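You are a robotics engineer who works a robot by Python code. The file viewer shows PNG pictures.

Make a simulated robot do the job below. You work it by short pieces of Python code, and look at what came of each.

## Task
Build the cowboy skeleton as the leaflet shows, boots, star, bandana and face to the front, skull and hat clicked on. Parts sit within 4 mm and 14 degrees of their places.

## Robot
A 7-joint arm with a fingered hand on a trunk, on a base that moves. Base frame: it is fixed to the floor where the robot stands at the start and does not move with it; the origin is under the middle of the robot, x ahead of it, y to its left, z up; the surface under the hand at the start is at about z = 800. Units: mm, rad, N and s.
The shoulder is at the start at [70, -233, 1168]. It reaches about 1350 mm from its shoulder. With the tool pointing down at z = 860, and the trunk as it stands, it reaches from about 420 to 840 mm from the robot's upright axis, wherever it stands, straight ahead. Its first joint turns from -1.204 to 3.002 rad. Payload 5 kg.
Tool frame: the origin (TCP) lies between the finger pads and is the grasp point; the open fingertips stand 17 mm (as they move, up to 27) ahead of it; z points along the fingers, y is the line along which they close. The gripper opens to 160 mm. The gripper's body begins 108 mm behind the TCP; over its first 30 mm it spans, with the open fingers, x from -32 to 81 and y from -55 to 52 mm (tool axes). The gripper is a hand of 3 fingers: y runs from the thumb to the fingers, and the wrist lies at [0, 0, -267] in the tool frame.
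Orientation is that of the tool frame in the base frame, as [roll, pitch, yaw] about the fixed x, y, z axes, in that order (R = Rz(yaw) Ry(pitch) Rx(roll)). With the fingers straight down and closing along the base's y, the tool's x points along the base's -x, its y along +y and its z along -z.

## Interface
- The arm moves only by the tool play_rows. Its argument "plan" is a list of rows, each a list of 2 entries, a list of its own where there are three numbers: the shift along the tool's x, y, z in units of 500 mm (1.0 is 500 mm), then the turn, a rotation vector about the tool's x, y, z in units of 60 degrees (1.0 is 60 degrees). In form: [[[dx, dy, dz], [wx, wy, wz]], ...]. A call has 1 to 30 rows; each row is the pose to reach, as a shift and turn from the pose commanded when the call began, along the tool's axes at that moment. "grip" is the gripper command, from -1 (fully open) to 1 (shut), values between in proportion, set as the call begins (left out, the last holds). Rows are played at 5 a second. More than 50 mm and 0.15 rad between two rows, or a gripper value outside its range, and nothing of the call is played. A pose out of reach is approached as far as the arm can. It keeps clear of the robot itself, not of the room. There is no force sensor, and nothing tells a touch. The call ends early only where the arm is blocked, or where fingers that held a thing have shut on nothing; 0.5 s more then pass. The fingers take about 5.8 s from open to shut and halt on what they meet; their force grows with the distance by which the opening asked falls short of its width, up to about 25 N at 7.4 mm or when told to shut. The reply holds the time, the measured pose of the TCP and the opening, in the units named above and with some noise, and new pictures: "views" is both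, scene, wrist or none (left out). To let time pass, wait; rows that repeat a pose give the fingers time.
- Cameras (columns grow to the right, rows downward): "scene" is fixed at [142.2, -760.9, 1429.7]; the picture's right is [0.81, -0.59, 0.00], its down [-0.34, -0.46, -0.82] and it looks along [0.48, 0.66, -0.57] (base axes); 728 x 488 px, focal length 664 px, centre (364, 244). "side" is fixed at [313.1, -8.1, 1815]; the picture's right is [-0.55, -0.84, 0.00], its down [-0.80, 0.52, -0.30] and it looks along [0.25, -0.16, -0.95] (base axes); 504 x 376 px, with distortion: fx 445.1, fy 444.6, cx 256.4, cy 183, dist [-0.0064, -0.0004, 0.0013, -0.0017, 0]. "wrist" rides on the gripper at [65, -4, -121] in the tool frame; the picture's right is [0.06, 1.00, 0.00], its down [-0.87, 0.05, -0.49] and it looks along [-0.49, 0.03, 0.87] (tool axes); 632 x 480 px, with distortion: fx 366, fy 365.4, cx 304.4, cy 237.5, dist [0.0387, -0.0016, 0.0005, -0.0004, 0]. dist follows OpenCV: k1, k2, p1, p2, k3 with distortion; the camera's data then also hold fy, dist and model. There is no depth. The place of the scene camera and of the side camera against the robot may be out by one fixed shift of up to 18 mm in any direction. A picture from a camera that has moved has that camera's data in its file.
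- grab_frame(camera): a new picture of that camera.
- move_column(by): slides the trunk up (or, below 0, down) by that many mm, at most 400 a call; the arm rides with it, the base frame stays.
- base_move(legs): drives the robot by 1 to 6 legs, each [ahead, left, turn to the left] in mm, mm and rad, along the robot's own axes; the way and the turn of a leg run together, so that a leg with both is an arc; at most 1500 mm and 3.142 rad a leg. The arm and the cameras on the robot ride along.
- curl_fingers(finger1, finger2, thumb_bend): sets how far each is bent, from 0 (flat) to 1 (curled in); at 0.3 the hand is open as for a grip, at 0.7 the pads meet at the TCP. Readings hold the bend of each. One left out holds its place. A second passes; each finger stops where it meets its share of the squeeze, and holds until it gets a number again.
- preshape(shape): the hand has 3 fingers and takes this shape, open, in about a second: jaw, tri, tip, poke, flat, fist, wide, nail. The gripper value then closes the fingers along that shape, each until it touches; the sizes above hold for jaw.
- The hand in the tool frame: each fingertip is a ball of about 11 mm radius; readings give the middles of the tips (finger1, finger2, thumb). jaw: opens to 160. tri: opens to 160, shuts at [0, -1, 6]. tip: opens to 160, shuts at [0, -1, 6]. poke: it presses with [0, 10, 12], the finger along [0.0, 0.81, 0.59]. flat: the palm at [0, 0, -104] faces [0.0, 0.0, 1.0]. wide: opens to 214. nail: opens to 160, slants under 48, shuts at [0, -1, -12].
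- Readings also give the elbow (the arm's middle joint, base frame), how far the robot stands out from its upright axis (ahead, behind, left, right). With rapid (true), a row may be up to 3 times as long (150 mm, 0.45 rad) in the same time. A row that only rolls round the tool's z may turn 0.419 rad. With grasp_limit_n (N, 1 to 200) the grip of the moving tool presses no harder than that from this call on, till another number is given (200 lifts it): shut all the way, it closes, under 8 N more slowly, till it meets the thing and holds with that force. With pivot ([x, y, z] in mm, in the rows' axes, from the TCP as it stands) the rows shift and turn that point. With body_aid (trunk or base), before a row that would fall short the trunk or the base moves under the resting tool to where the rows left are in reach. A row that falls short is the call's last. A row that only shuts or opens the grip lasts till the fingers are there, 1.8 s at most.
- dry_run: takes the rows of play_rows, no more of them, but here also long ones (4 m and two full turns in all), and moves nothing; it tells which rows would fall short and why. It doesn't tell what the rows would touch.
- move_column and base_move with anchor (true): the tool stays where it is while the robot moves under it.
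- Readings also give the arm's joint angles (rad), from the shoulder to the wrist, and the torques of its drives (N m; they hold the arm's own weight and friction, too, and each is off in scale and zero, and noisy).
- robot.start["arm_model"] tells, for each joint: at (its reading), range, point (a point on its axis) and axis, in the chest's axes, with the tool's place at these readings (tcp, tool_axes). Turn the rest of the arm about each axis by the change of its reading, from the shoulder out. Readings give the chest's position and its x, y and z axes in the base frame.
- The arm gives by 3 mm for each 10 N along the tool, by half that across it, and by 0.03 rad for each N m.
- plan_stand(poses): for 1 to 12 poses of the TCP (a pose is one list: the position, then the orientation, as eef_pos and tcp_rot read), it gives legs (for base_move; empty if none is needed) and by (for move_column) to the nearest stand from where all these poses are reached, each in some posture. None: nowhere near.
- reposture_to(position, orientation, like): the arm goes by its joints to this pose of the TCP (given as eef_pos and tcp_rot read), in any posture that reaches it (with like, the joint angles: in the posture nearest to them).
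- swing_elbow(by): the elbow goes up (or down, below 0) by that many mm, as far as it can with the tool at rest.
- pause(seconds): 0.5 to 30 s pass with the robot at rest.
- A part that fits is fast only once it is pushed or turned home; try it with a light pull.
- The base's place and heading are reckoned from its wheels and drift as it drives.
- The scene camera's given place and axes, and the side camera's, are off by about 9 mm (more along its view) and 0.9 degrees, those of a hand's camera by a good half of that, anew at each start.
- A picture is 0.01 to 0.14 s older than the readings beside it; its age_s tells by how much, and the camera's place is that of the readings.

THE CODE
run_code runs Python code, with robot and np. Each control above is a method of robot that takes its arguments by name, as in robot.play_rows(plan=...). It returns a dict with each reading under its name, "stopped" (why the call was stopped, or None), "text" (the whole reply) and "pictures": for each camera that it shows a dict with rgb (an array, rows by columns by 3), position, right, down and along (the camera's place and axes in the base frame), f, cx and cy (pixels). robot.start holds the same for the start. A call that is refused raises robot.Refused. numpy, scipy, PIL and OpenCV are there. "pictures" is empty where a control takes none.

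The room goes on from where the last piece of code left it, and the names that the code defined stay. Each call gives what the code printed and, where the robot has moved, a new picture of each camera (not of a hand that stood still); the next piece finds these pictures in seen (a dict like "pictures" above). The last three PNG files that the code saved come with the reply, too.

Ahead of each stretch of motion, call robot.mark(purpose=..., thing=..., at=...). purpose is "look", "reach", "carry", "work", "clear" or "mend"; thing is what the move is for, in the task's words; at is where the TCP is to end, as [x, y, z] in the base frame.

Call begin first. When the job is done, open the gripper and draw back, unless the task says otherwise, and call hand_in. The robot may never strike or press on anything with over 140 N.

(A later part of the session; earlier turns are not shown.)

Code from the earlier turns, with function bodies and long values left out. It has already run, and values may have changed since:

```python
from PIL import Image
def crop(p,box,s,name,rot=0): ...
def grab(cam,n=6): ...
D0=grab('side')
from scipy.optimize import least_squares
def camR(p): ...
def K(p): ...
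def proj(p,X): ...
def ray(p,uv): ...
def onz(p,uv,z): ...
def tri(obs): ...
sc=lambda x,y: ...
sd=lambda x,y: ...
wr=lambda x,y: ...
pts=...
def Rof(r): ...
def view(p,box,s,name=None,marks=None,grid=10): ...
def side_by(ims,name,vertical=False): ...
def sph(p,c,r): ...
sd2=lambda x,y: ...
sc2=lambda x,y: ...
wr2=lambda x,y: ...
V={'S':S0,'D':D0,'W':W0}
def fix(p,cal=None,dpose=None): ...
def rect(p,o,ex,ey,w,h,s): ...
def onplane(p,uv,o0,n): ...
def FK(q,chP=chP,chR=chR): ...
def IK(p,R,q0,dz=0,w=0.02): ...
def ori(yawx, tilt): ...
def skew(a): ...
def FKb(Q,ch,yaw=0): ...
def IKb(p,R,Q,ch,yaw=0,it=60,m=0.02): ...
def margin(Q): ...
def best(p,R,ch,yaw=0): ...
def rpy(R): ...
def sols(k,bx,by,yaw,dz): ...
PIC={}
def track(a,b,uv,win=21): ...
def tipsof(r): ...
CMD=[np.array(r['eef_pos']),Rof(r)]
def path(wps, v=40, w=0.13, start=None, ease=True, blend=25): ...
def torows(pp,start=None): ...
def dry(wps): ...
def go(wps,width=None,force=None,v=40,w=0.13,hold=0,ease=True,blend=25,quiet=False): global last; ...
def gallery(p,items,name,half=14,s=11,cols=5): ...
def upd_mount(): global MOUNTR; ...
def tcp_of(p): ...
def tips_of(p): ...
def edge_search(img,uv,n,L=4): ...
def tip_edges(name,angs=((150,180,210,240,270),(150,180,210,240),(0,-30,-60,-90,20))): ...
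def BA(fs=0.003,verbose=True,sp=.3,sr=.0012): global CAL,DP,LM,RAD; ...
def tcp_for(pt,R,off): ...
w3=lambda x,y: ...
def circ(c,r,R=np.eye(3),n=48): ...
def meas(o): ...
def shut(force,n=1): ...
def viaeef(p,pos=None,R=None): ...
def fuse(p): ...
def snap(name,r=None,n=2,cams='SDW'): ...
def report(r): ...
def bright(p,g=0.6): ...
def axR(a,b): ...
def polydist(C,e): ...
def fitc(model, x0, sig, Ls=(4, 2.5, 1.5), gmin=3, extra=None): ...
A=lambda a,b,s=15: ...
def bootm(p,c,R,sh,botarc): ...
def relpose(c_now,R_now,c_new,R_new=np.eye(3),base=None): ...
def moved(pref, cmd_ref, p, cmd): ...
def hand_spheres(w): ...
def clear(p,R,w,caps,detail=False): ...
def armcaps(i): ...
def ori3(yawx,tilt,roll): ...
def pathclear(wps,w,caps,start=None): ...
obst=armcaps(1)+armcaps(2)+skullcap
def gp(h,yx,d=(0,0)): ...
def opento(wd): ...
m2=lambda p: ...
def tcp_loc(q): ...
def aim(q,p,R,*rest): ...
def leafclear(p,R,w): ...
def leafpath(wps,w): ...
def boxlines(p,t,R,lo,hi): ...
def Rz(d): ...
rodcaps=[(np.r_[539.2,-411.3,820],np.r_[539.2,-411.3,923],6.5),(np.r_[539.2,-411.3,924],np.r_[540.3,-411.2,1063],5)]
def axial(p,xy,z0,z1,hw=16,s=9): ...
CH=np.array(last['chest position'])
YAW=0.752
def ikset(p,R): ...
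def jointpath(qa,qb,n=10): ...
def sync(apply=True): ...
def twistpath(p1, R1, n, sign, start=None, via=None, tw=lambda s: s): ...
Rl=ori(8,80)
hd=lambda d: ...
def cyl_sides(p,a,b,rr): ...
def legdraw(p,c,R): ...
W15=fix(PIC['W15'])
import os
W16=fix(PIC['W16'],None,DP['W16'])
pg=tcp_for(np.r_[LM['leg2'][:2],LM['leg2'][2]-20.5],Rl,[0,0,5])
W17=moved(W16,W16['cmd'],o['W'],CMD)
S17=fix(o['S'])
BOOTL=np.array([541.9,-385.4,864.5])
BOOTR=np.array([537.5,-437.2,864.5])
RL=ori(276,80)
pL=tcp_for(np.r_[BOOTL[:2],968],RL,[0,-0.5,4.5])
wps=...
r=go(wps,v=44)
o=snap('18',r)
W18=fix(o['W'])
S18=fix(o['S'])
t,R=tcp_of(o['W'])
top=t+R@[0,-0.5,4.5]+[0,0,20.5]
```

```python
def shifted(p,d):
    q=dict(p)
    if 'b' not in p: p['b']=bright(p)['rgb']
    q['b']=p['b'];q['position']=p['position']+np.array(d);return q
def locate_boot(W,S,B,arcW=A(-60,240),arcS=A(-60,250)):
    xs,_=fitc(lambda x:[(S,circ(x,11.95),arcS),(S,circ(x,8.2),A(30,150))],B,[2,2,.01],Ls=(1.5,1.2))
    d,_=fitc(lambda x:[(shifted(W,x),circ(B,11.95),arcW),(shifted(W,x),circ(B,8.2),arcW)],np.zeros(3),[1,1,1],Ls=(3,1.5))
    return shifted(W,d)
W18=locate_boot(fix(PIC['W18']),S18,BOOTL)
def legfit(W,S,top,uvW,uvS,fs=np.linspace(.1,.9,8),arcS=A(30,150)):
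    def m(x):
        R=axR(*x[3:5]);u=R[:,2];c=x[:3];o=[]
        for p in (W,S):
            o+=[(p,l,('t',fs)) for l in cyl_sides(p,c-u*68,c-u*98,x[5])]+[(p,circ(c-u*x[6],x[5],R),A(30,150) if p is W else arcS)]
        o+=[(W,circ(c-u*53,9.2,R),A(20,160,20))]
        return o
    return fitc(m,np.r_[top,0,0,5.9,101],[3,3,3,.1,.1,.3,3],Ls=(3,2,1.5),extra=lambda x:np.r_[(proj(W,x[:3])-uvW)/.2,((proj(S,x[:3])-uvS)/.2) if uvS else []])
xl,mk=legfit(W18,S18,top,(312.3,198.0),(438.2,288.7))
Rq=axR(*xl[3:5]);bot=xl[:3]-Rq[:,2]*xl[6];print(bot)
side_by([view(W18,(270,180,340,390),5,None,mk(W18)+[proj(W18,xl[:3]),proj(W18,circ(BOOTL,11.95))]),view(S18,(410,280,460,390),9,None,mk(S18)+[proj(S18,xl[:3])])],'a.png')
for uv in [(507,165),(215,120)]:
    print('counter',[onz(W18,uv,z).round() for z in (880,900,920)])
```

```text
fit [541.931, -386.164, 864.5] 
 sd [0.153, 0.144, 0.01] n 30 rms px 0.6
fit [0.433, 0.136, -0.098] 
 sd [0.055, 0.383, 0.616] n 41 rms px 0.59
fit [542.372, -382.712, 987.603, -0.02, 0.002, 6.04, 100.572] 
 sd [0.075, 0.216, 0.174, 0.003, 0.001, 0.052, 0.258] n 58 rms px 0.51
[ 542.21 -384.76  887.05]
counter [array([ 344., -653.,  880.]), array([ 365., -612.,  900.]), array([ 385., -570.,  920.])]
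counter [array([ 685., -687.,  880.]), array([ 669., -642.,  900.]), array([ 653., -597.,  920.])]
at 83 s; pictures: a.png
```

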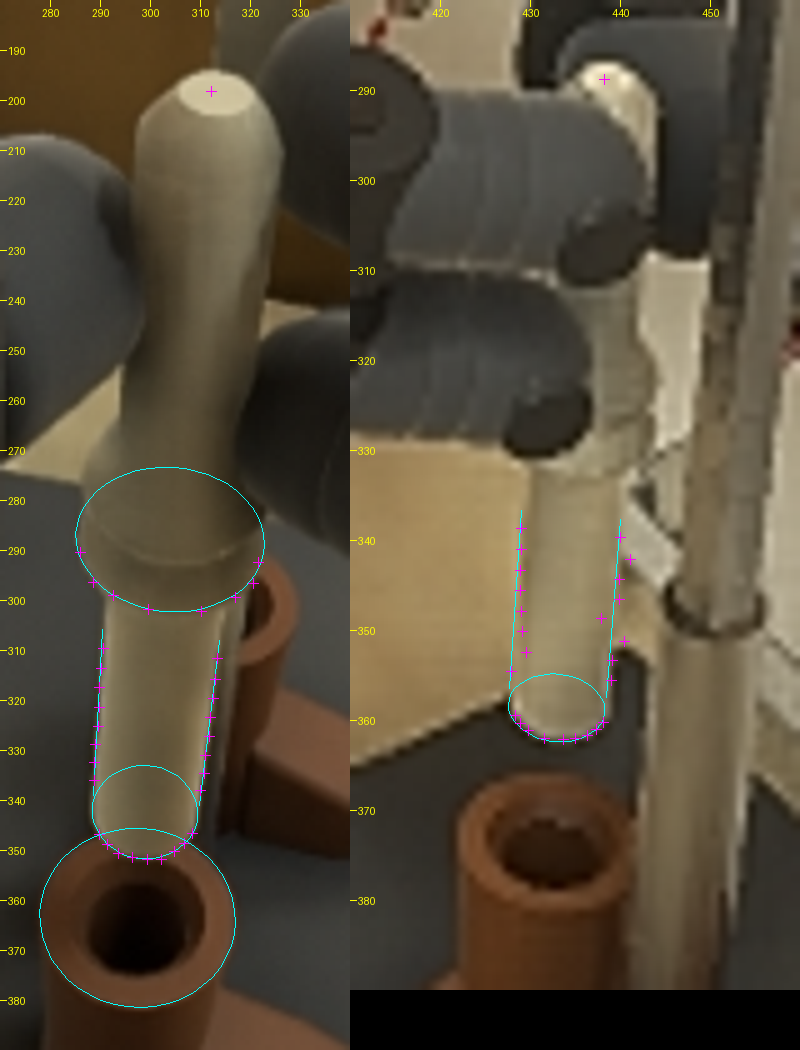

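```python
def force(r,rref):
    q=np.array([r['joint angles']]);p,R,P,A_=FKb(q,CH,YAW);J=np.cross(A_[0],(p[0]-P[0])/1000)
    dt=np.array(r['joint torques'])-np.array(rref['joint torques']);w_=1/np.array([.6,.6,.4,.4,.08,.08,.05])
    return -np.linalg.lstsq(J*w_[:,None],dt*w_,rcond=None)[0]
p1,R1=relpose(bot,Rq,[541.9,-385.7,868])
ra=go([(p1+[0,0,6],R1),(p1,R1)],v=7)
r=go([(p1-[0,0,26],R1)],v=5);print('force',force(r,ra))
o=snap('19',r)
W19=moved(W18,W18['cmd'],o['W'],CMD);S19=fix(o['S']);top=np.array([541.9,-385.7,842+100.6])
side_by([view(W19,(260,180,360,400),5,None,[proj(W19,top),proj(W19,circ(BOOTL,11.95))]),view(S19,(400,300,470,420),9,None,[proj(S19,top),proj(S19,circ(BOOTL,11.95))])],'a.png')
```

```text
t 84.4 pos [542.1, -379.6, 949.2] err [ 1.6   0.05 -0.67] mrad [ 0.  0. -3.] w 5.9 stopped None
   q [0.49, -0.126, 1.091, 1.597, 1.154, 0.197, 1.248] elbow [87.2, 95.3, 1013.6] tq [31.74, 12.99, -11.36, 16.8, -0.88, 1.23, -0.53] trunk 50.0
t 86.4 pos [541.6, -380.2, 922.8] err [ 1.1  -0.55 -1.07] mrad [ 0.  0. -3.] w 5.8 stopped None
   q [0.485, -0.124, 1.108, 1.546, 1.143, 0.213, 1.297] elbow [88.4, 94.1, 1011.0] tq [31.0, 13.07, -10.96, 16.99, -0.73, 1.22, -0.53] trunk 50.0
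force [0.35 0.61 0.25]
tips [[15.2, 15.0, 6.7], [-14.7, 13.5, 7.2], [0.4, -15.6, 5.7]] cam tcp err [ 0.29  0.67 -2.3 ] [ 1.44 -0.85 -1.08]
at 86 s; pictures: scene, wrist, side, a.png
```

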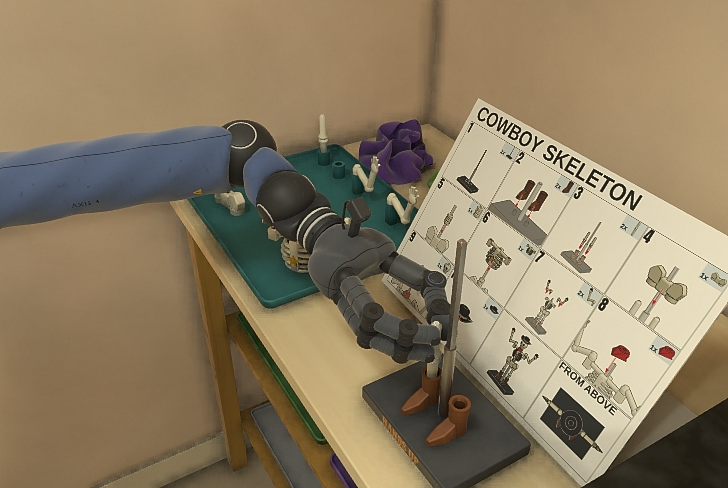

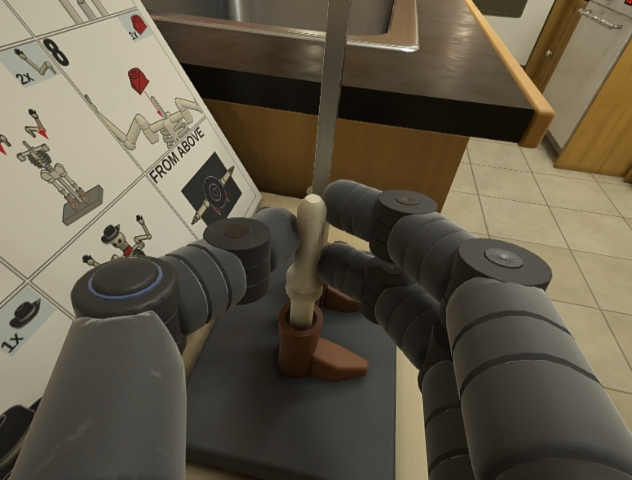

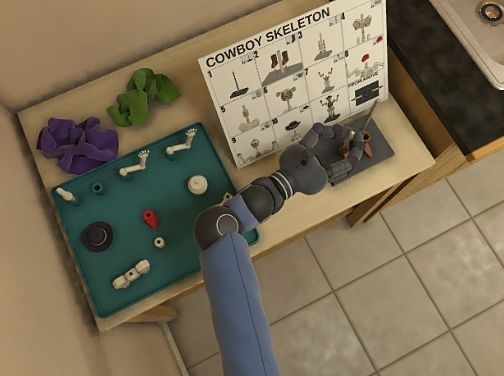

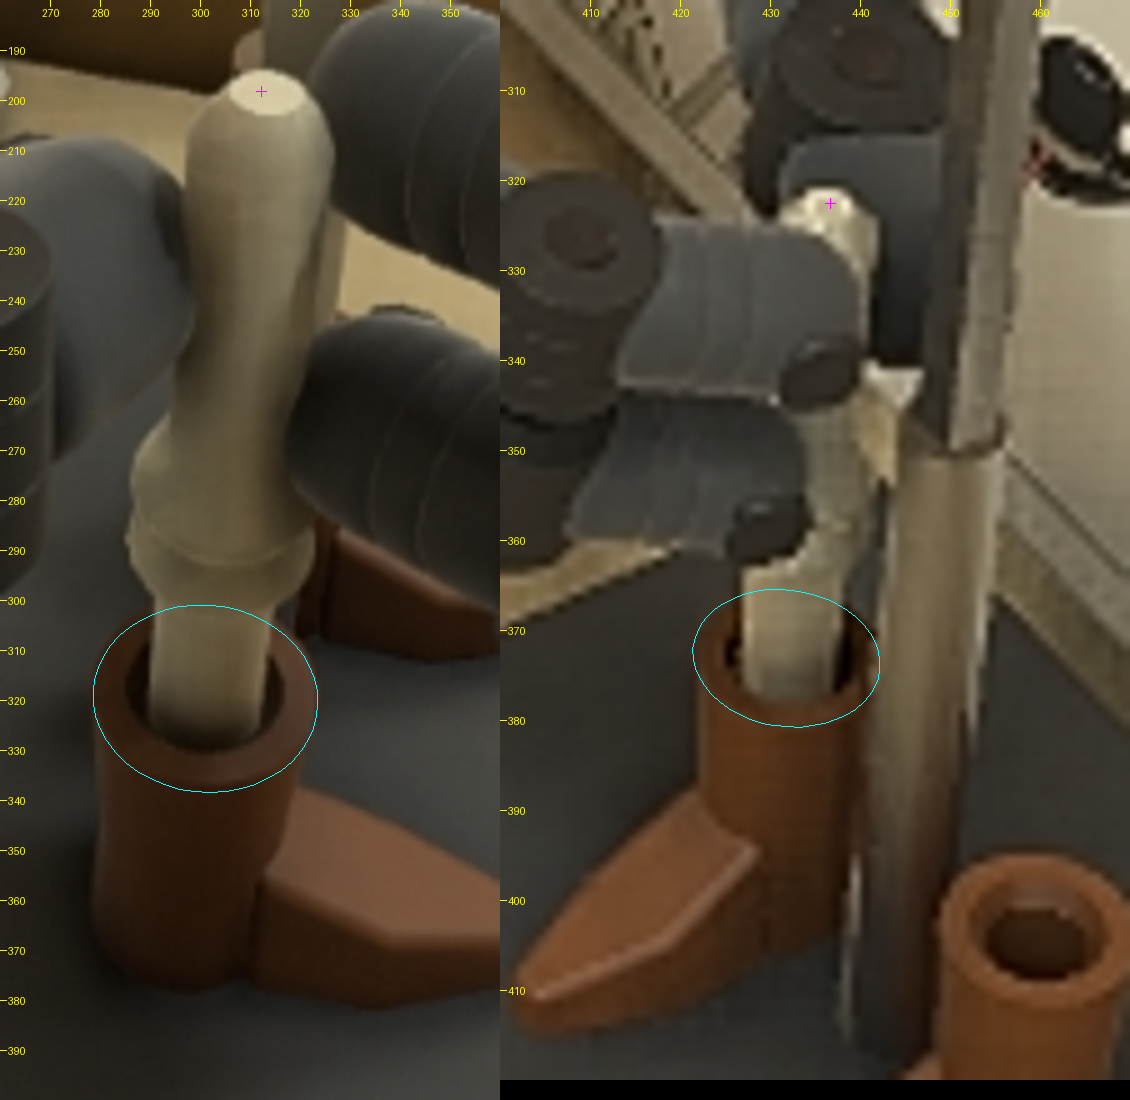

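```python
rb=r
r=go([(p1-[0,0,33],R1)],v=3.5);print('force',force(r,rb))
o=snap('20',r)
print('leg top shift in hand',np.array(track(PIC['W19'],o['W'],(313.3,198.3),15))-[313.3,198.3],'toe',np.array(track(PIC['W19'],o['W'],(360,368),21))-[360,368],
 proj(moved(W18,W18['cmd'],o['W'],CMD),onz(W19,(360,368),825))-[360,368])
```

```text
t 87.3 pos [541.9, -379.8, 916.8] err [ 1.4  -0.15 -0.07] mrad [-1.  0. -1.] w 5.1 stopped None
   q [0.485, -0.122, 1.114, 1.531, 1.141, 0.218, 1.311] elbow [89.4, 91.5, 1010.1] tq [30.95, 11.76, -9.73, 15.37, -0.3, 0.62, -0.45] trunk 50.0
force [ 0.53 -0.2   2.55]
tips [[15.2, 15.0, 6.7], [-14.7, 13.5, 7.2], [0.4, -15.6, 5.7]] cam tcp err [ 0.59 -0.44 -1.67] [-0.82  0.2  -2.16]
leg top shift in hand [ 0.68 -0.4 ] toe [ 2.33 -4.99] [ 1.92 -6.23]
at 87 s; pictures: scene, wrist, side
```

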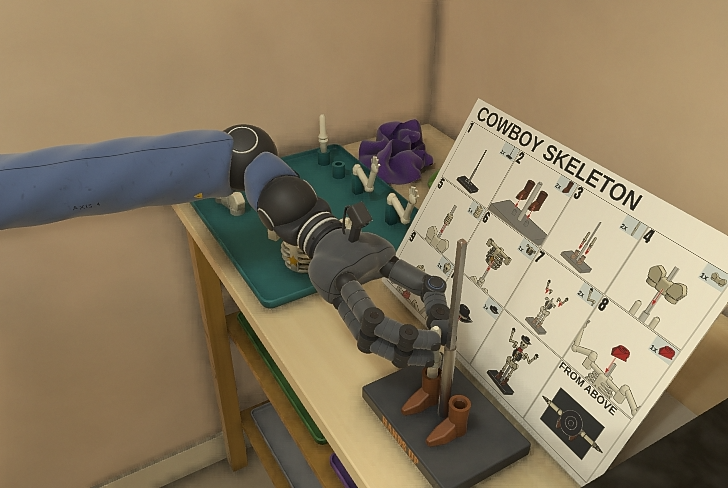

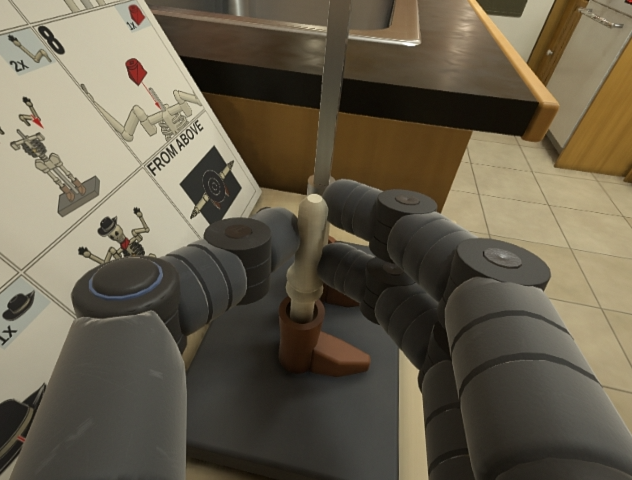

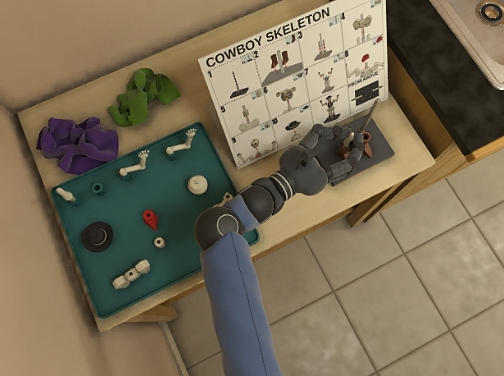

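```python
W20=moved(W18,W18['cmd'],PIC['W20'],CMD)
print('counter corner',tri([(W18,(507,165)),(W20,(538,108)),(fix(D0),(470,152))]))
Rl=ori(24,73);pg=tcp_for(np.r_[LM['leg1'][:2],LM['leg1'][2]-20.3],Rl,[0,0,5])
def wallclear(p,R,w):
    H=hand_spheres(w);X=p+H[:,:3]@R.T;return (295-(X[:,0]-495)*0.108-X[:,1]-H[:,3]).min()
w1=[(CMD[0]-hd(276)*35,CMD[1],14),([535,-290,965],CMD[1])]
w2=[([600,-60,990],ori(-35,77)),(pg-hd(24)*85+[0,0,30],Rl),(pg-hd(24)*30+[0,0,1],Rl,20)]
pp=path([a[:2] for a in w1+w2]+[(pg,Rl)],v=10,w=.05)
print(min(wallclear(p,R,30) for p,R in pp),pathclear([a[:2] for a in w1+w2]+[(pg,Rl)],28,obst+rodcaps),leafpath(w1+w2,30));dry(w1+w2+[(pg,Rl)])
robot.mark(purpose='clear',thing='leg bone',at=[535,-290,965])
r=opento(26)
r=go(w1)
robot.mark(purpose='reach',thing='second leg bone',at=pg.tolist())
r=go(w2,v=45,width=30)
o=snap('21',r)
W21=fix(o['W']);S21=fix(o['S'])
side_by([view(W21,(250,110,380,360),4,None,legdraw(W21,LM['leg1'],np.eye(3))),view(W21,(295,135,330,175),12,None,[proj(W21,LM['leg1'])],grid=5),view(S21,(400,310,470,420),9,None,legdraw(S21,np.r_[BOOTL[:2],937],np.eye(3)))],'a.png')
```

```text
counter corner (array([ 376.98, -585.66,  911.07]), [1.3, 1.7, 0.7])
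21.165050326072958 (16.9, 15, array([15.  , 24.47,  5.81, 10.7 ]), array([ 540.08, -375.69,  916.87])) 78.60269445784829
every row is in reach
fingertips at the last pose, as now bent (base frame): [[790.0, 193.0, 899.0], [782.0, 189.0, 870.0], [773.0, 217.0, 885.0]]
t 88.6 pos [540.2, -379.8, 915.9] err [-0.3  -0.15 -0.97] mrad [ 0.  0. -2.] w 24.2 stopped None
   q [0.483, -0.124, 1.114, 1.532, 1.141, 0.218, 1.311] elbow [85.6, 90.9, 1014.1] tq [32.3, 12.85, -11.18, 16.84, -0.58, 1.32, -0.51] trunk 50.0
t 90.5 pos [535.1, -292.1, 965.3] err [ 0.1 -2.1  0.3] mrad [ 0.  0. -2.] w 25.2 stopped None
   q [0.545, -0.216, 1.042, 1.616, 1.206, 0.293, 1.243] elbow [73.5, 150.2, 1031.9] tq [35.91, 8.13, -12.17, 15.75, -0.73, 1.35, -0.49] trunk 50.0
t 95.5 pos [746.8, 188.8, 886.8] err [ 0.26 -0.46 -0.62] mrad [-0.  2.  3.] w 28.9 stopped None
   q [0.068, 0.232, 0.209, 1.546, 0.037, -0.4, 1.785] elbow [58.8, -174.1, 958.9] tq [25.04, 17.88, 3.7, 20.06, 1.05, 1.2, -0.5] trunk 50.0
tips [[14.9, 25.6, 5.8], [-15.6, 25.3, 6.9], [0.0, -27.1, 5.4]] cam tcp err [-2.03 -1.5  -2.07] [0.97 0.63 1.43]
at 96 s; pictures: scene, wrist, side, a.png
```

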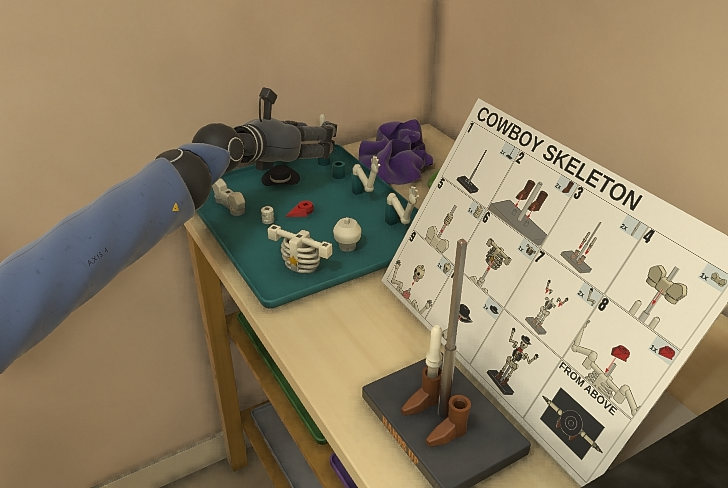

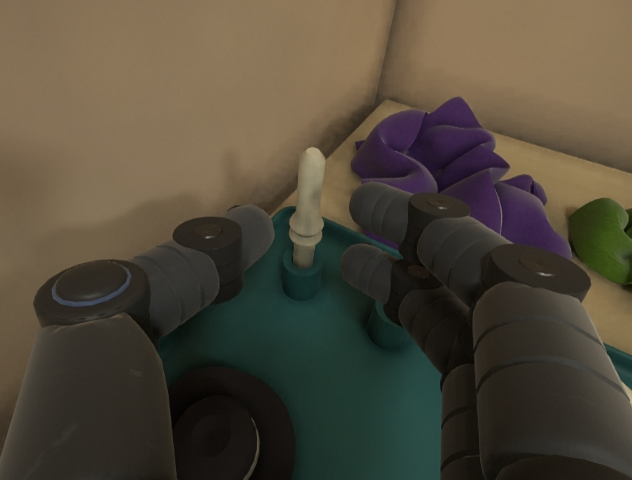

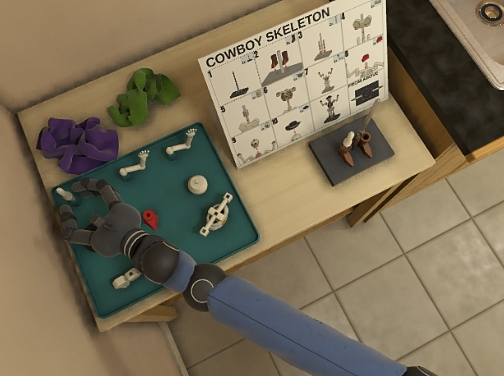

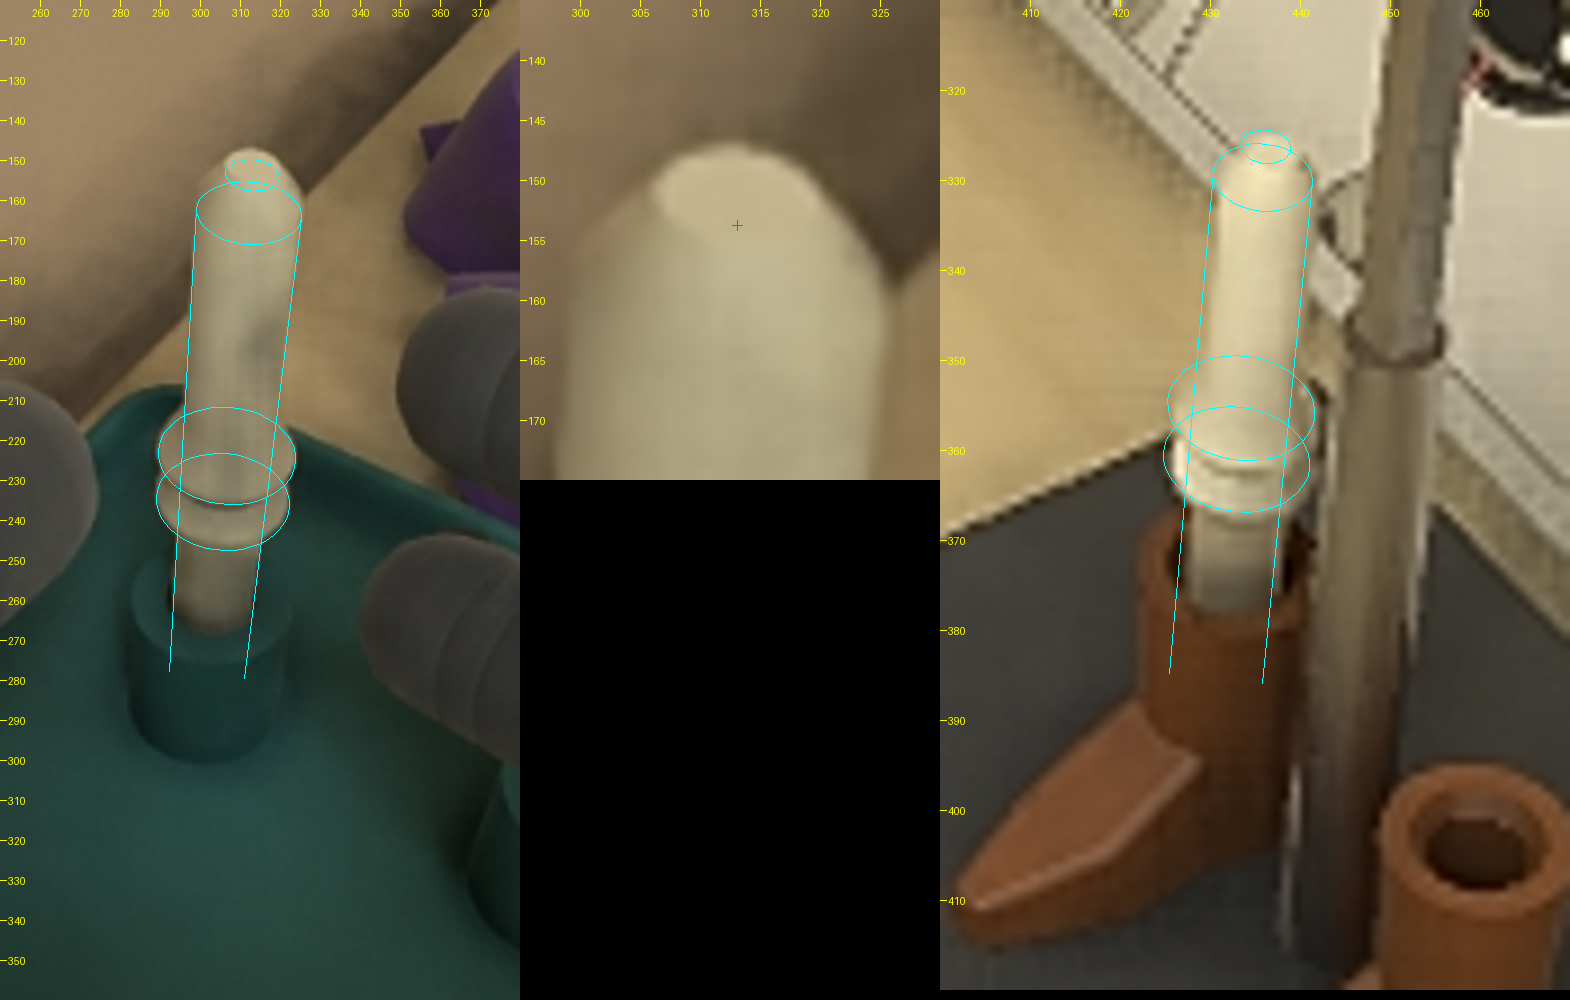

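```python
def locate(p,obs,sig=1.0):
    s=least_squares(lambda d:np.concatenate([d/sig]+[(proj(shifted(p,d),X)-np.array(uv))/.3 for X,uv in obs]),np.zeros(3))
    print('locate',s.x,s.fun[3:]*.3);return shifted(p,s.x)
W21=locate(W21,[(LM['leg1'],(312.8,151.0))])
r=go([aim(W21,pg,Rl)],v=10,width=25)
r=shut(9)
o=snap('22',r)
W22=moved(W21,W21['cmd'],o['W'],CMD)
view(W22,(230,130,400,380),4,'a.png',legdraw(W22,LM['leg1'],np.eye(3)))
for yx in (66,70,74,78):
    RR=ori(yx,73);pR=tcp_for(np.r_[BOOTR[:2],916.5],RR,[0,-0.5,4.5]);H=hand_spheres(8);X=pR+H[:,:3]@RR.T
    print(yx,clear(pR,RR,8,rodcaps,True),(X[:,2]-H[:,3])[X[:,1]-H[:,3]<-590].min())
```

```text
locate [-0.51 -0.48 -0.98] [0.01 0.05]
t 97.2 pos [775.9, 203.0, 888.6] err [ 0.55  0.09 -0.14] mrad [-1.  3.  3.] w 25.9 stopped None
   q [0.126, 0.246, 0.199, 1.475, 0.033, -0.387, 1.789] elbow [86.5, -156.5, 965.9] tq [28.57, 18.86, 3.29, 20.65, 1.07, 1.22, -0.47] trunk 50.0
t 99.3 pos [774.6, 203.8, 887.1] err [-0.75  0.89 -1.64] mrad [-2.  3.  1.] w 8.0 stopped None
   q [0.126, 0.246, 0.199, 1.477, 0.035, -0.391, 1.787] elbow [85.2, -157.9, 964.5] tq [29.3, 17.9, 2.91, 20.47, 1.05, 1.39, -0.55] trunk 50.0
tips [[15.0, 13.0, 6.1], [-14.6, 15.6, 6.4], [-0.8, -15.3, 3.5]] cam tcp err [-1.84 -0.41 -0.05] [-0.82  2.88  3.94]
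66 (6.7, 0, array([  0.  , -15.42,   4.21,  12.1 ])) 923.6134153668957
70 (7.7, 0, array([  0.  , -15.42,   4.21,  12.1 ])) 923.6134153668957
74 (8.7, 0, array([  0.  , -15.42,   4.21,  12.1 ])) 923.6134153668957
78 (9.7, 0, array([  0.  , -15.42,   4.21,  12.1 ])) 923.6134153668957
at 99 s; pictures: scene, wrist, side, a.png
```

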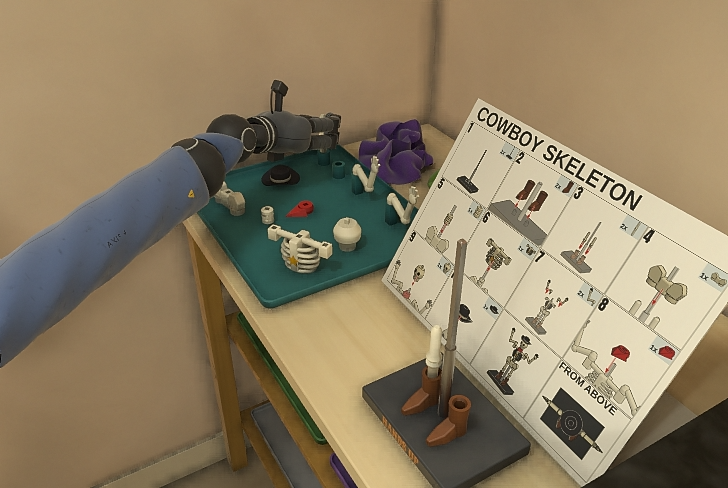

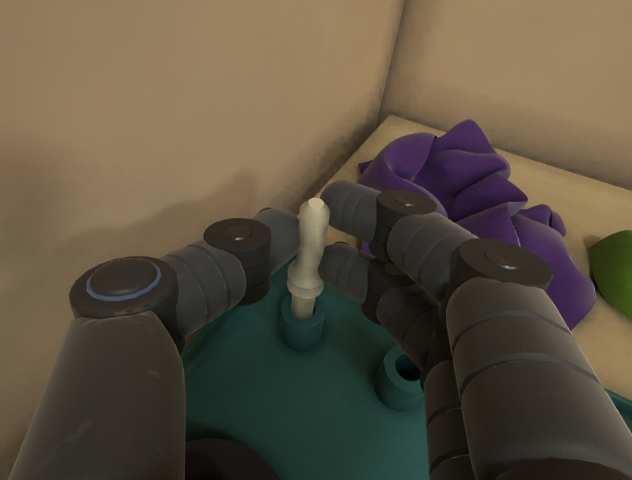

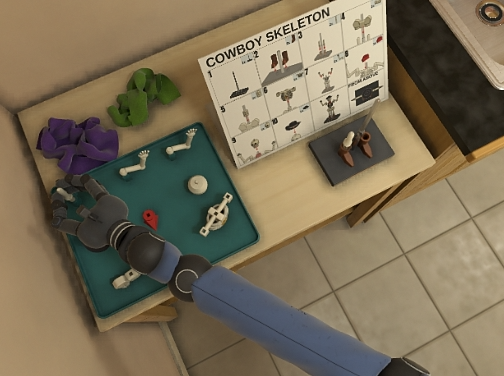

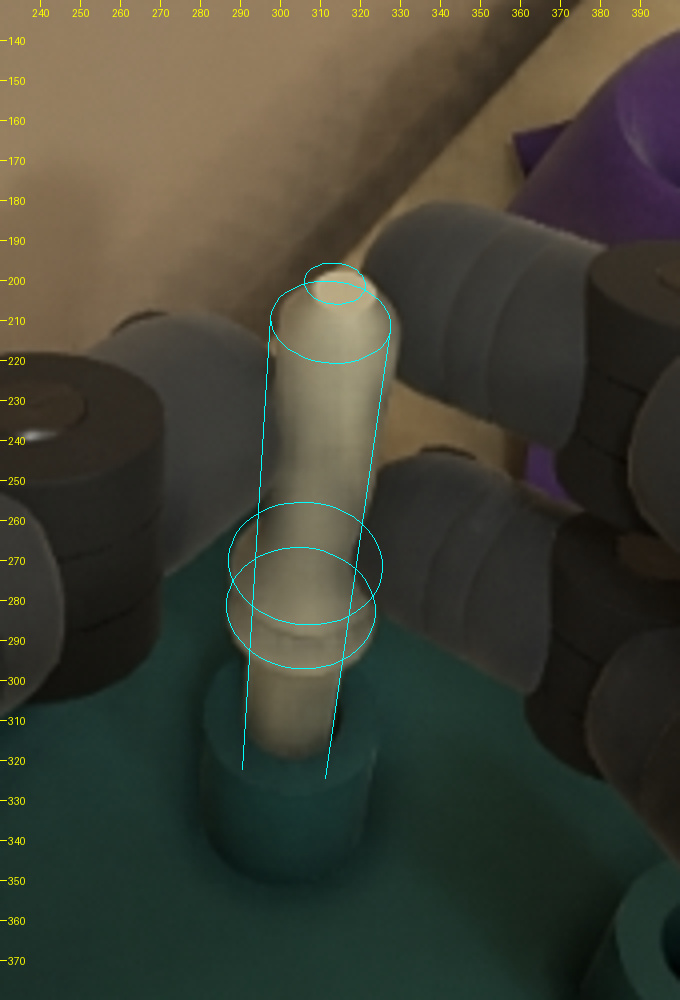

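```python
RR=ori(72,73);pR=tcp_for(np.r_[BOOTR[:2],970],RR,[0,0.3,4])
legLcap=[(np.r_[BOOTL[:2],865],np.r_[BOOTL[:2],932],7)]
wps=[(CMD[0]+[0,0,36],CMD[1],9),(CMD[0]+[-25,-20,70],CMD[1],25),([600,-50,1000],ori(25,73)),([470,-330,990],ori(35,73)),([470,-450,985],ori(55,73)),(pR-hd(72)*30+[-8,0,5],RR,30),(pR-hd(72)*3,RR,20)]
print(pathclear([a[:2] for a in wps],10,rodcaps+legLcap),leafpath(wps,10));dry(wps+[(pR-[0,0,55],RR)])
robot.mark(purpose='carry',thing='second leg bone',at=(pR-[0,0,53]).tolist())
r=go(wps,v=44)
o=snap('23',r)
W23=fix(o['W']);S23=fix(o['S']);D23=fix(o['D']);t,R=tcp_of(o['W']);top=t+R@[0,0.3,4]+[0,0,20.5]
side_by([view(W23,(230,100,400,480),3,None,legdraw(W23,top,np.eye(3))+[proj(W23,circ(BOOTR,11.95))]),view(S23,(430,290,510,430),8,None,legdraw(S23,top,np.eye(3))+[proj(S23,circ(BOOTR,11.95))])],'a.png')
```

```text
(13.0, 1, array([  0.  , -16.45,   4.21,  12.1 ]), array([ 535.11, -443.6 ,  971.17])) 107.21757078015719
every row is in reach
fingertips at the last pose, as now bent (base frame): [[552.0, -435.0, 929.0], [551.0, -444.0, 900.0], [524.0, -433.0, 915.0]]
t 106.0 pos [535.5, -444.0, 970.7] err [ 0.39 -0.4  -0.47] mrad [-1. -2.  3.] w 7.9 stopped None
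   q [-0.895, 0.867, 0.885, 1.199, -1.14, 0.927, 1.707] elbow [31.2, -620.5, 1268.5] tq [-12.72, 33.57, 15.92, 7.91, 0.9, 1.37, -0.5] trunk 50.0
tips [[15.0, 13.0, 6.1], [-14.6, 14.7, 6.0], [-0.8, -15.3, 3.5]] cam tcp err [-1.8  -0.97 -2.41] [-0.27 -0.67  2.77]
at 106 s; pictures: scene, wrist, side, a.png
```

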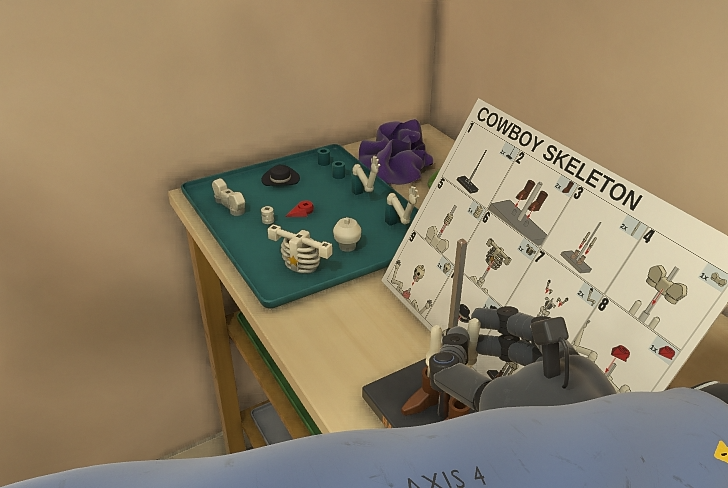

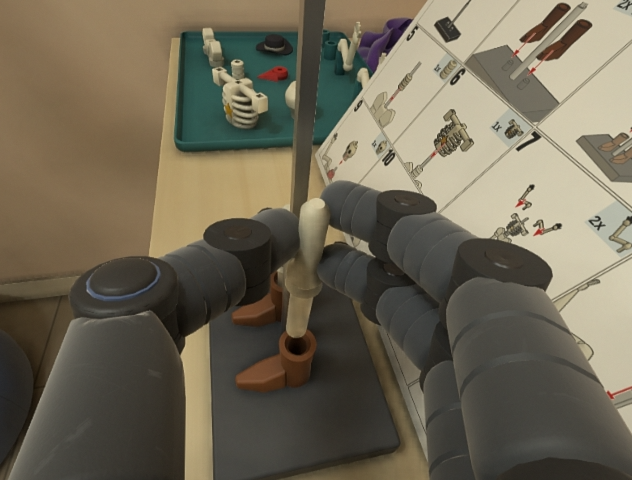

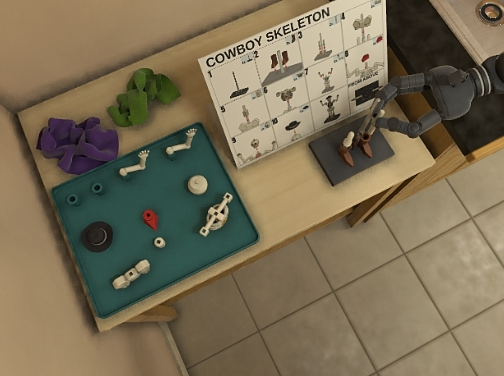

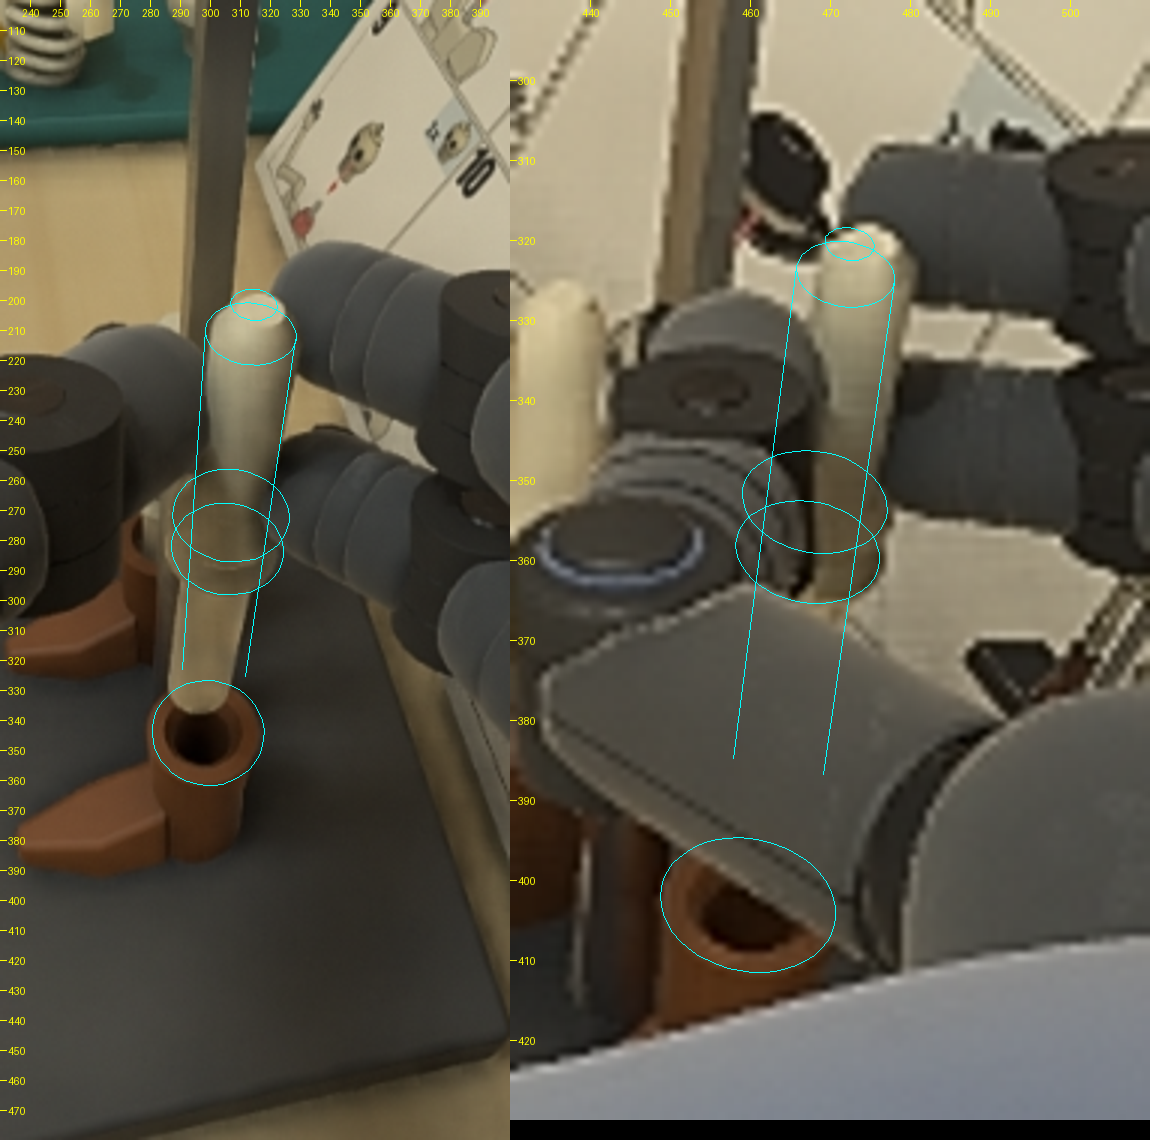

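```python
d,mkd=fitc(lambda x:[(shifted(W23,x),circ(BOOTR,11.95),A(-40,220)),(shifted(W23,x),circ(BOOTR,8.2),A(-20,200)),(shifted(W23,x),circ(BOOTR-[0,0,43.1],11.45),A(20,120))],np.zeros(3),[1,1,1],Ls=(3,1.5))
W23=shifted(W23,d)
def m(x):
    R=axR(*x[3:5]);u=R[:,2];c=x[:3]
    return [(W23,l,('t',np.linspace(.1,.9,8))) for l in cyl_sides(W23,c-u*70,c-u*98,6.04)]+[(W23,circ(c-u*100.6,6.04,R),A(30,150)),(W23,circ(c-u*53,9.2,R),A(20,160,20)),(W23,circ(c,3.1,R),A(200,340,20))]
xl,mk=fitc(m,np.r_[top+[1.5,0,0],0,0.03],[3,3,3,.1,.1],Ls=(3,2,1.5),extra=lambda x:(proj(S23,x[:3])-[475,319.8])/.4)
Rq=axR(*xl[3:5]);bot=xl[:3]-Rq[:,2]*100.6;t,R=tcp_loc(W23);print(bot,'top in tool',R.T@(xl[:3]-t),'grip in tool',R.T@(xl[:3]-Rq[:,2]*20-t))
side_by([view(W23,(270,180,340,390),5,None,mk(W23)+[proj(W23,xl[:3]),proj(W23,circ(BOOTR,11.95))]),view(S23,(450,305,495,375),10,None,legdraw(S23,xl[:3],Rq)),view(D23,(335,95,405,170),10,None,legdraw(D23,xl[:3],Rq)[:1]+legdraw(D23,xl[:3],Rq)[4:]+[proj(D23,circ(BOOTR,11.95))])],'a.png')
```

```text
fit [1.057, -0.275, -0.503] 
 sd [0.142, 0.303, 0.741] n 40 rms px 0.45
fit [536.646, -443.819, 990.138, 0.039, 0.021] 
 sd [0.269, 0.519, 0.524, 0.003, 0.002] n 41 rms px 0.42
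[ 534.52 -439.94  889.64] top in tool [20.31  0.94 -5.09] grip in tool [1.38 0.27 1.33]
at 106 s; pictures: a.png
```

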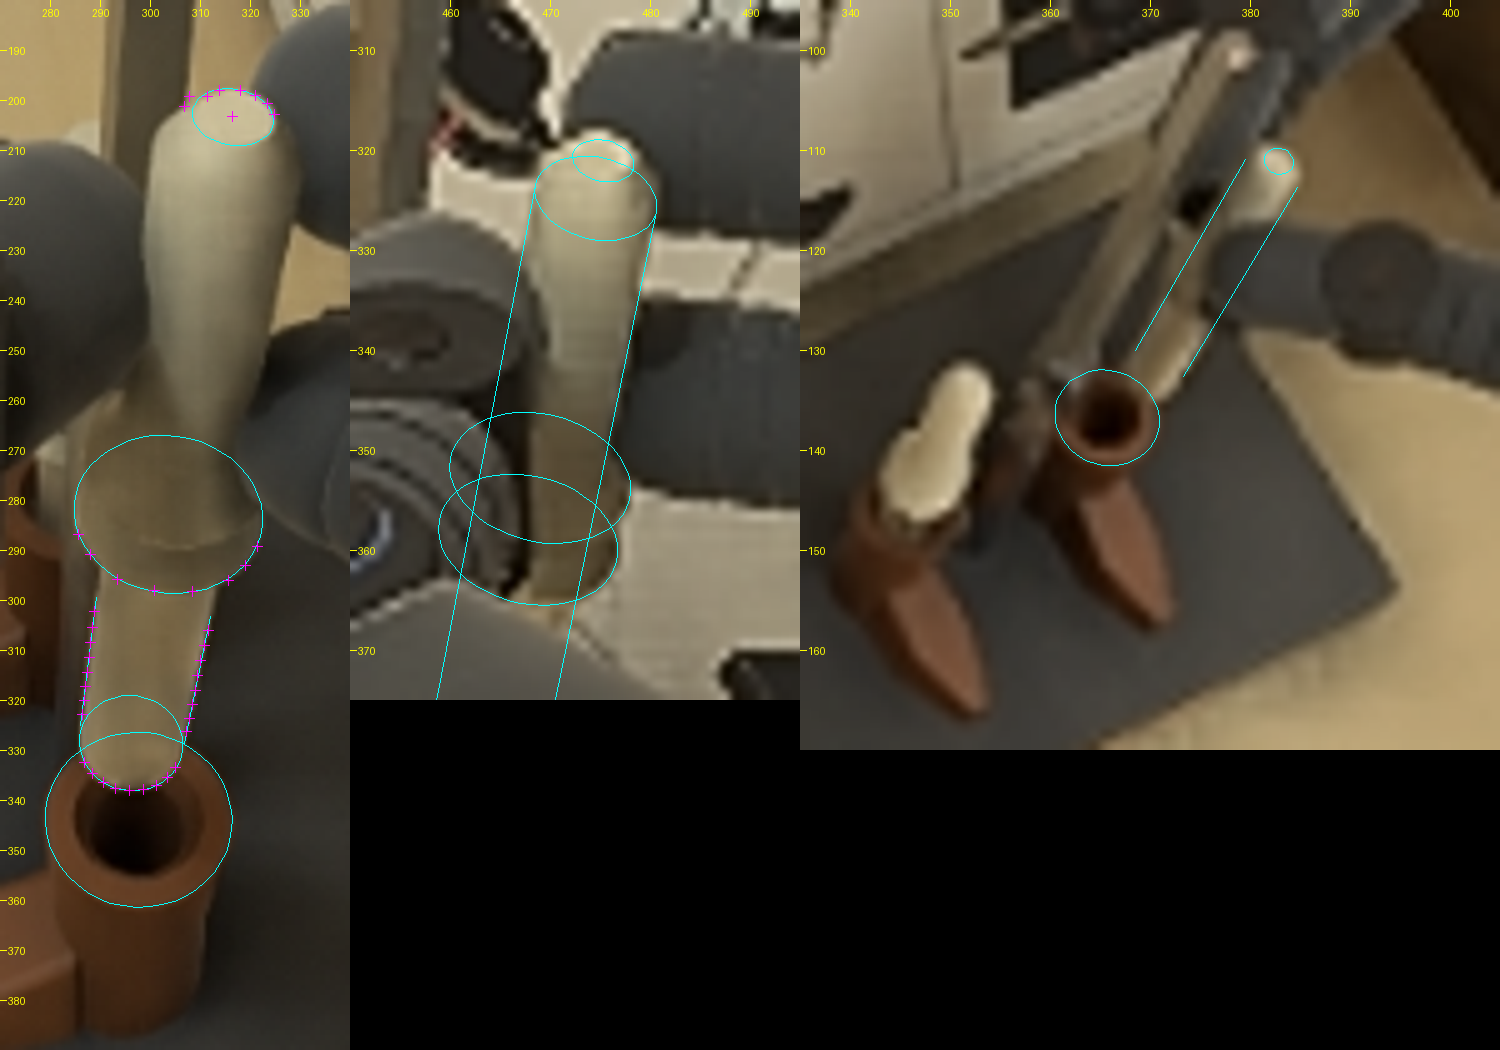

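```python
pa,Ra=relpose(bot,Rq,[537.5,-437.3,836],Rz(4),base=tcp_loc(W23));print(clear(pa,Ra,8,rodcaps,True),clear(pa,Ra,26,rodcaps,True))
p1,R1=relpose(bot,Rq,[537.5,-437.3,868],Rz(4))
ra=go([(p1+[0,0,7],R1),(p1,R1)],v=7)
o=snap('24',ra,cams='W');W24=moved(W23,W23['cmd'],o['W'],CMD)
d,mkd=fitc(lambda x:[(shifted(W24,x),circ(BOOTR,11.95),A(-20,200)),(shifted(W24,x),circ(BOOTR,8.2),A(0,180))],np.zeros(3),[1,1,.5],Ls=(3,1.5))
if np.linalg.norm(d)<2:
    p1=p1-[d[0]*.8,d[1]*.8,0]
    r=go([(p1-[0,0,2],R1),(p1-[0,0,32.5],R1)],v=5);print('force',force(r,ra))
    o=snap('25',r)
    S25=fix(o['S']);top=np.array([537.5,-437.3,937])
    view(S25,(420,310,500,420),9,'a.png',legdraw(S25,top,np.eye(3))[:2])
```

```text
(7.2, 0, array([  0.  , -15.42,   4.21,  12.1 ])) (12.4, 0, array([  0.  , -24.66,   4.17,  12.1 ]))
t 107.6 pos [537.5, -438.1, 950.4] err [ 1.1  -0.21  0.79] mrad [2. 4. 2.] w 7.0 stopped None
   q [-0.895, 0.941, 0.778, 1.136, -1.133, 0.986, 1.621] elbow [66.9, -617.2, 1286.4] tq [-10.77, 34.93, 15.09, 6.71, 0.67, 1.44, -0.47] trunk 50.0
tips [[15.0, 13.0, 6.1], [-14.6, 14.7, 6.0], [-0.2, -15.0, 4.9]] cam tcp err [-0.48 -1.84 -0.83] [1.8  5.88 3.12]
fit [0.197, -0.256, -0.008] 
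 sd [0.096, 0.213, 0.463] n 28 rms px 0.64
t 109.8 pos [535.9, -438.5, 918.7] err [-0.34 -0.81  1.59] mrad [2. 4. 2.] w 7.0 stopped None
   q [-0.848, 0.956, 0.684, 1.073, -1.11, 1.018, 1.585] elbow [80.2, -611.8, 1279.6] tq [-10.15, 36.4, 14.15, 6.36, 0.55, 1.29, -0.48] trunk 50.0
force [ 0.02 -0.87  0.87]
tips [[15.0, 13.0, 6.1], [-14.6, 14.7, 6.0], [-0.2, -15.0, 4.9]] cam tcp err [-0.84 -1.25 -1.29] [3.05 5.   2.15]
at 110 s; pictures: scene, wrist, side, a.png
```

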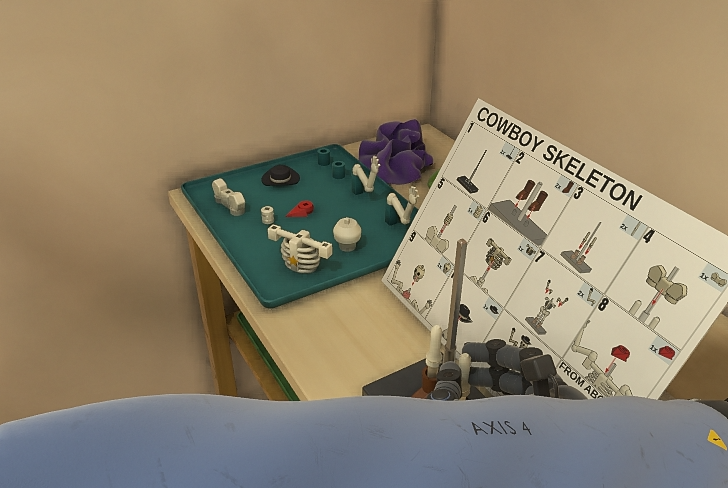

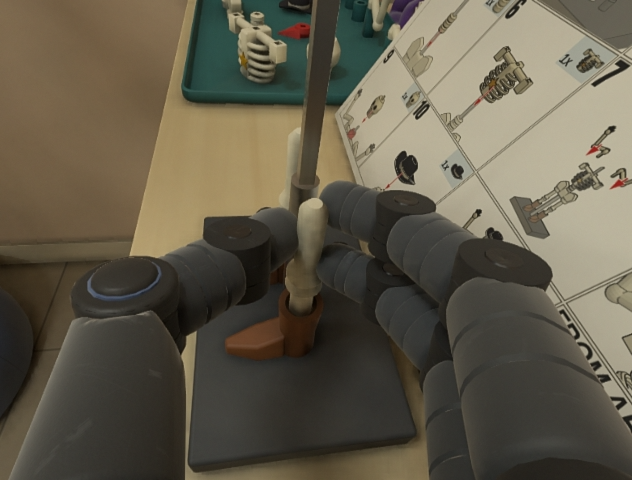

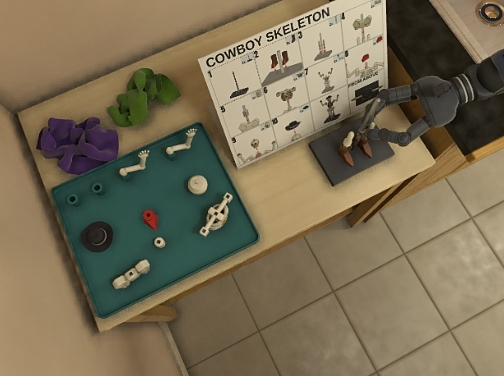

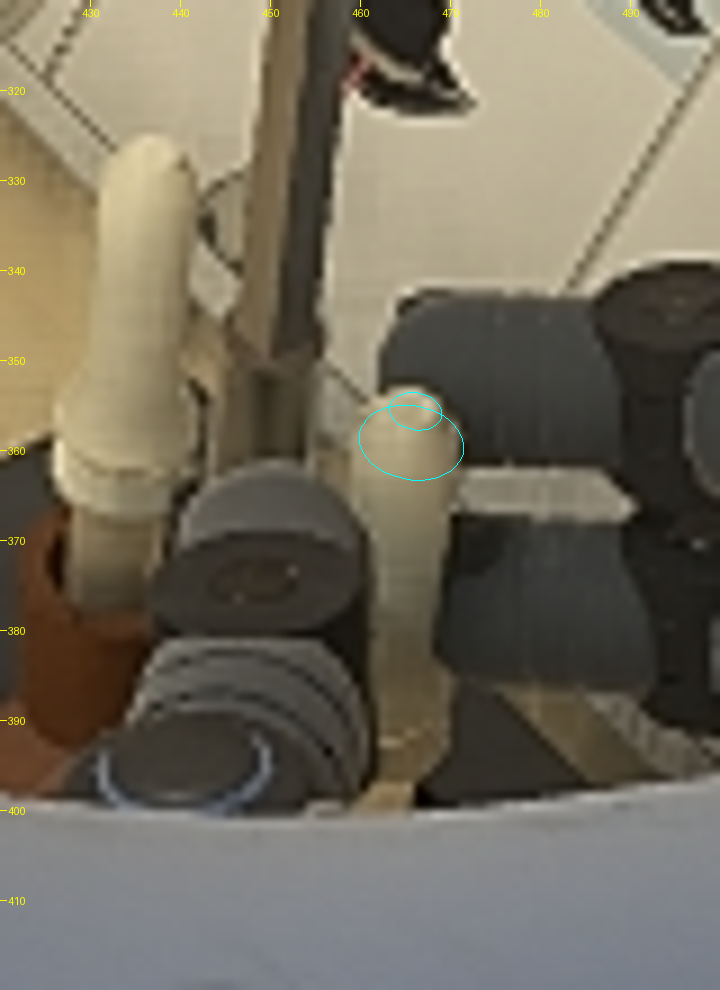

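```python
FX=lambda k:fix(PIC[k],None,DP.get(k))
W3,W4,W8,W9,S=FX('W3'),FX('W4'),FX('W8'),FX('W9'),fix(PIC['S25'])
print(LM['pelvis'])
cs=np.array([onz(W4,uv,LM['pelvis'][2]) for uv in [(392.3,48.8),(416.4,56.8),(404.2,82.9),(381,75.5)]]);print(cs,[ (np.linalg.norm(cs[i]-cs[i-1]).round(2),np.degrees(np.arctan2(*(cs[i]-cs[i-1])[1::-1])).round(1)) for i in range(4)])
side_by([view(W8,(545,115,632,225),7,None),view(S,(205,170,252,222),14,None),view(W4,(315,0,475,195),4,None)],'a.png')
BL,TL=LM['lfBL'],LM['lfTL'];ex=hd(265.1);ey=(BL-TL)/np.linalg.norm(BL-TL)
side_by([Image.fromarray(rect(W18,TL+ex*300+ey*35,ex,ey,105,90,7)),Image.fromarray(rect(W23,TL+ex*5+ey*120,ex,ey,105,90,7))],'b.png')
```

```text
[557.   168.66 831.7 ]
[[561.22 164.98 831.7 ]
 [553.36 164.45 831.7 ]
 [552.73 172.36 831.7 ]
 [560.65 172.88 831.7 ]] [(np.float64(7.92), np.float64(-85.8)), (np.float64(7.88), np.float64(-176.1)), (np.float64(7.93), np.float64(94.6)), (np.float64(7.93), np.float64(3.8))]
at 110 s; pictures: a.png, b.png
```

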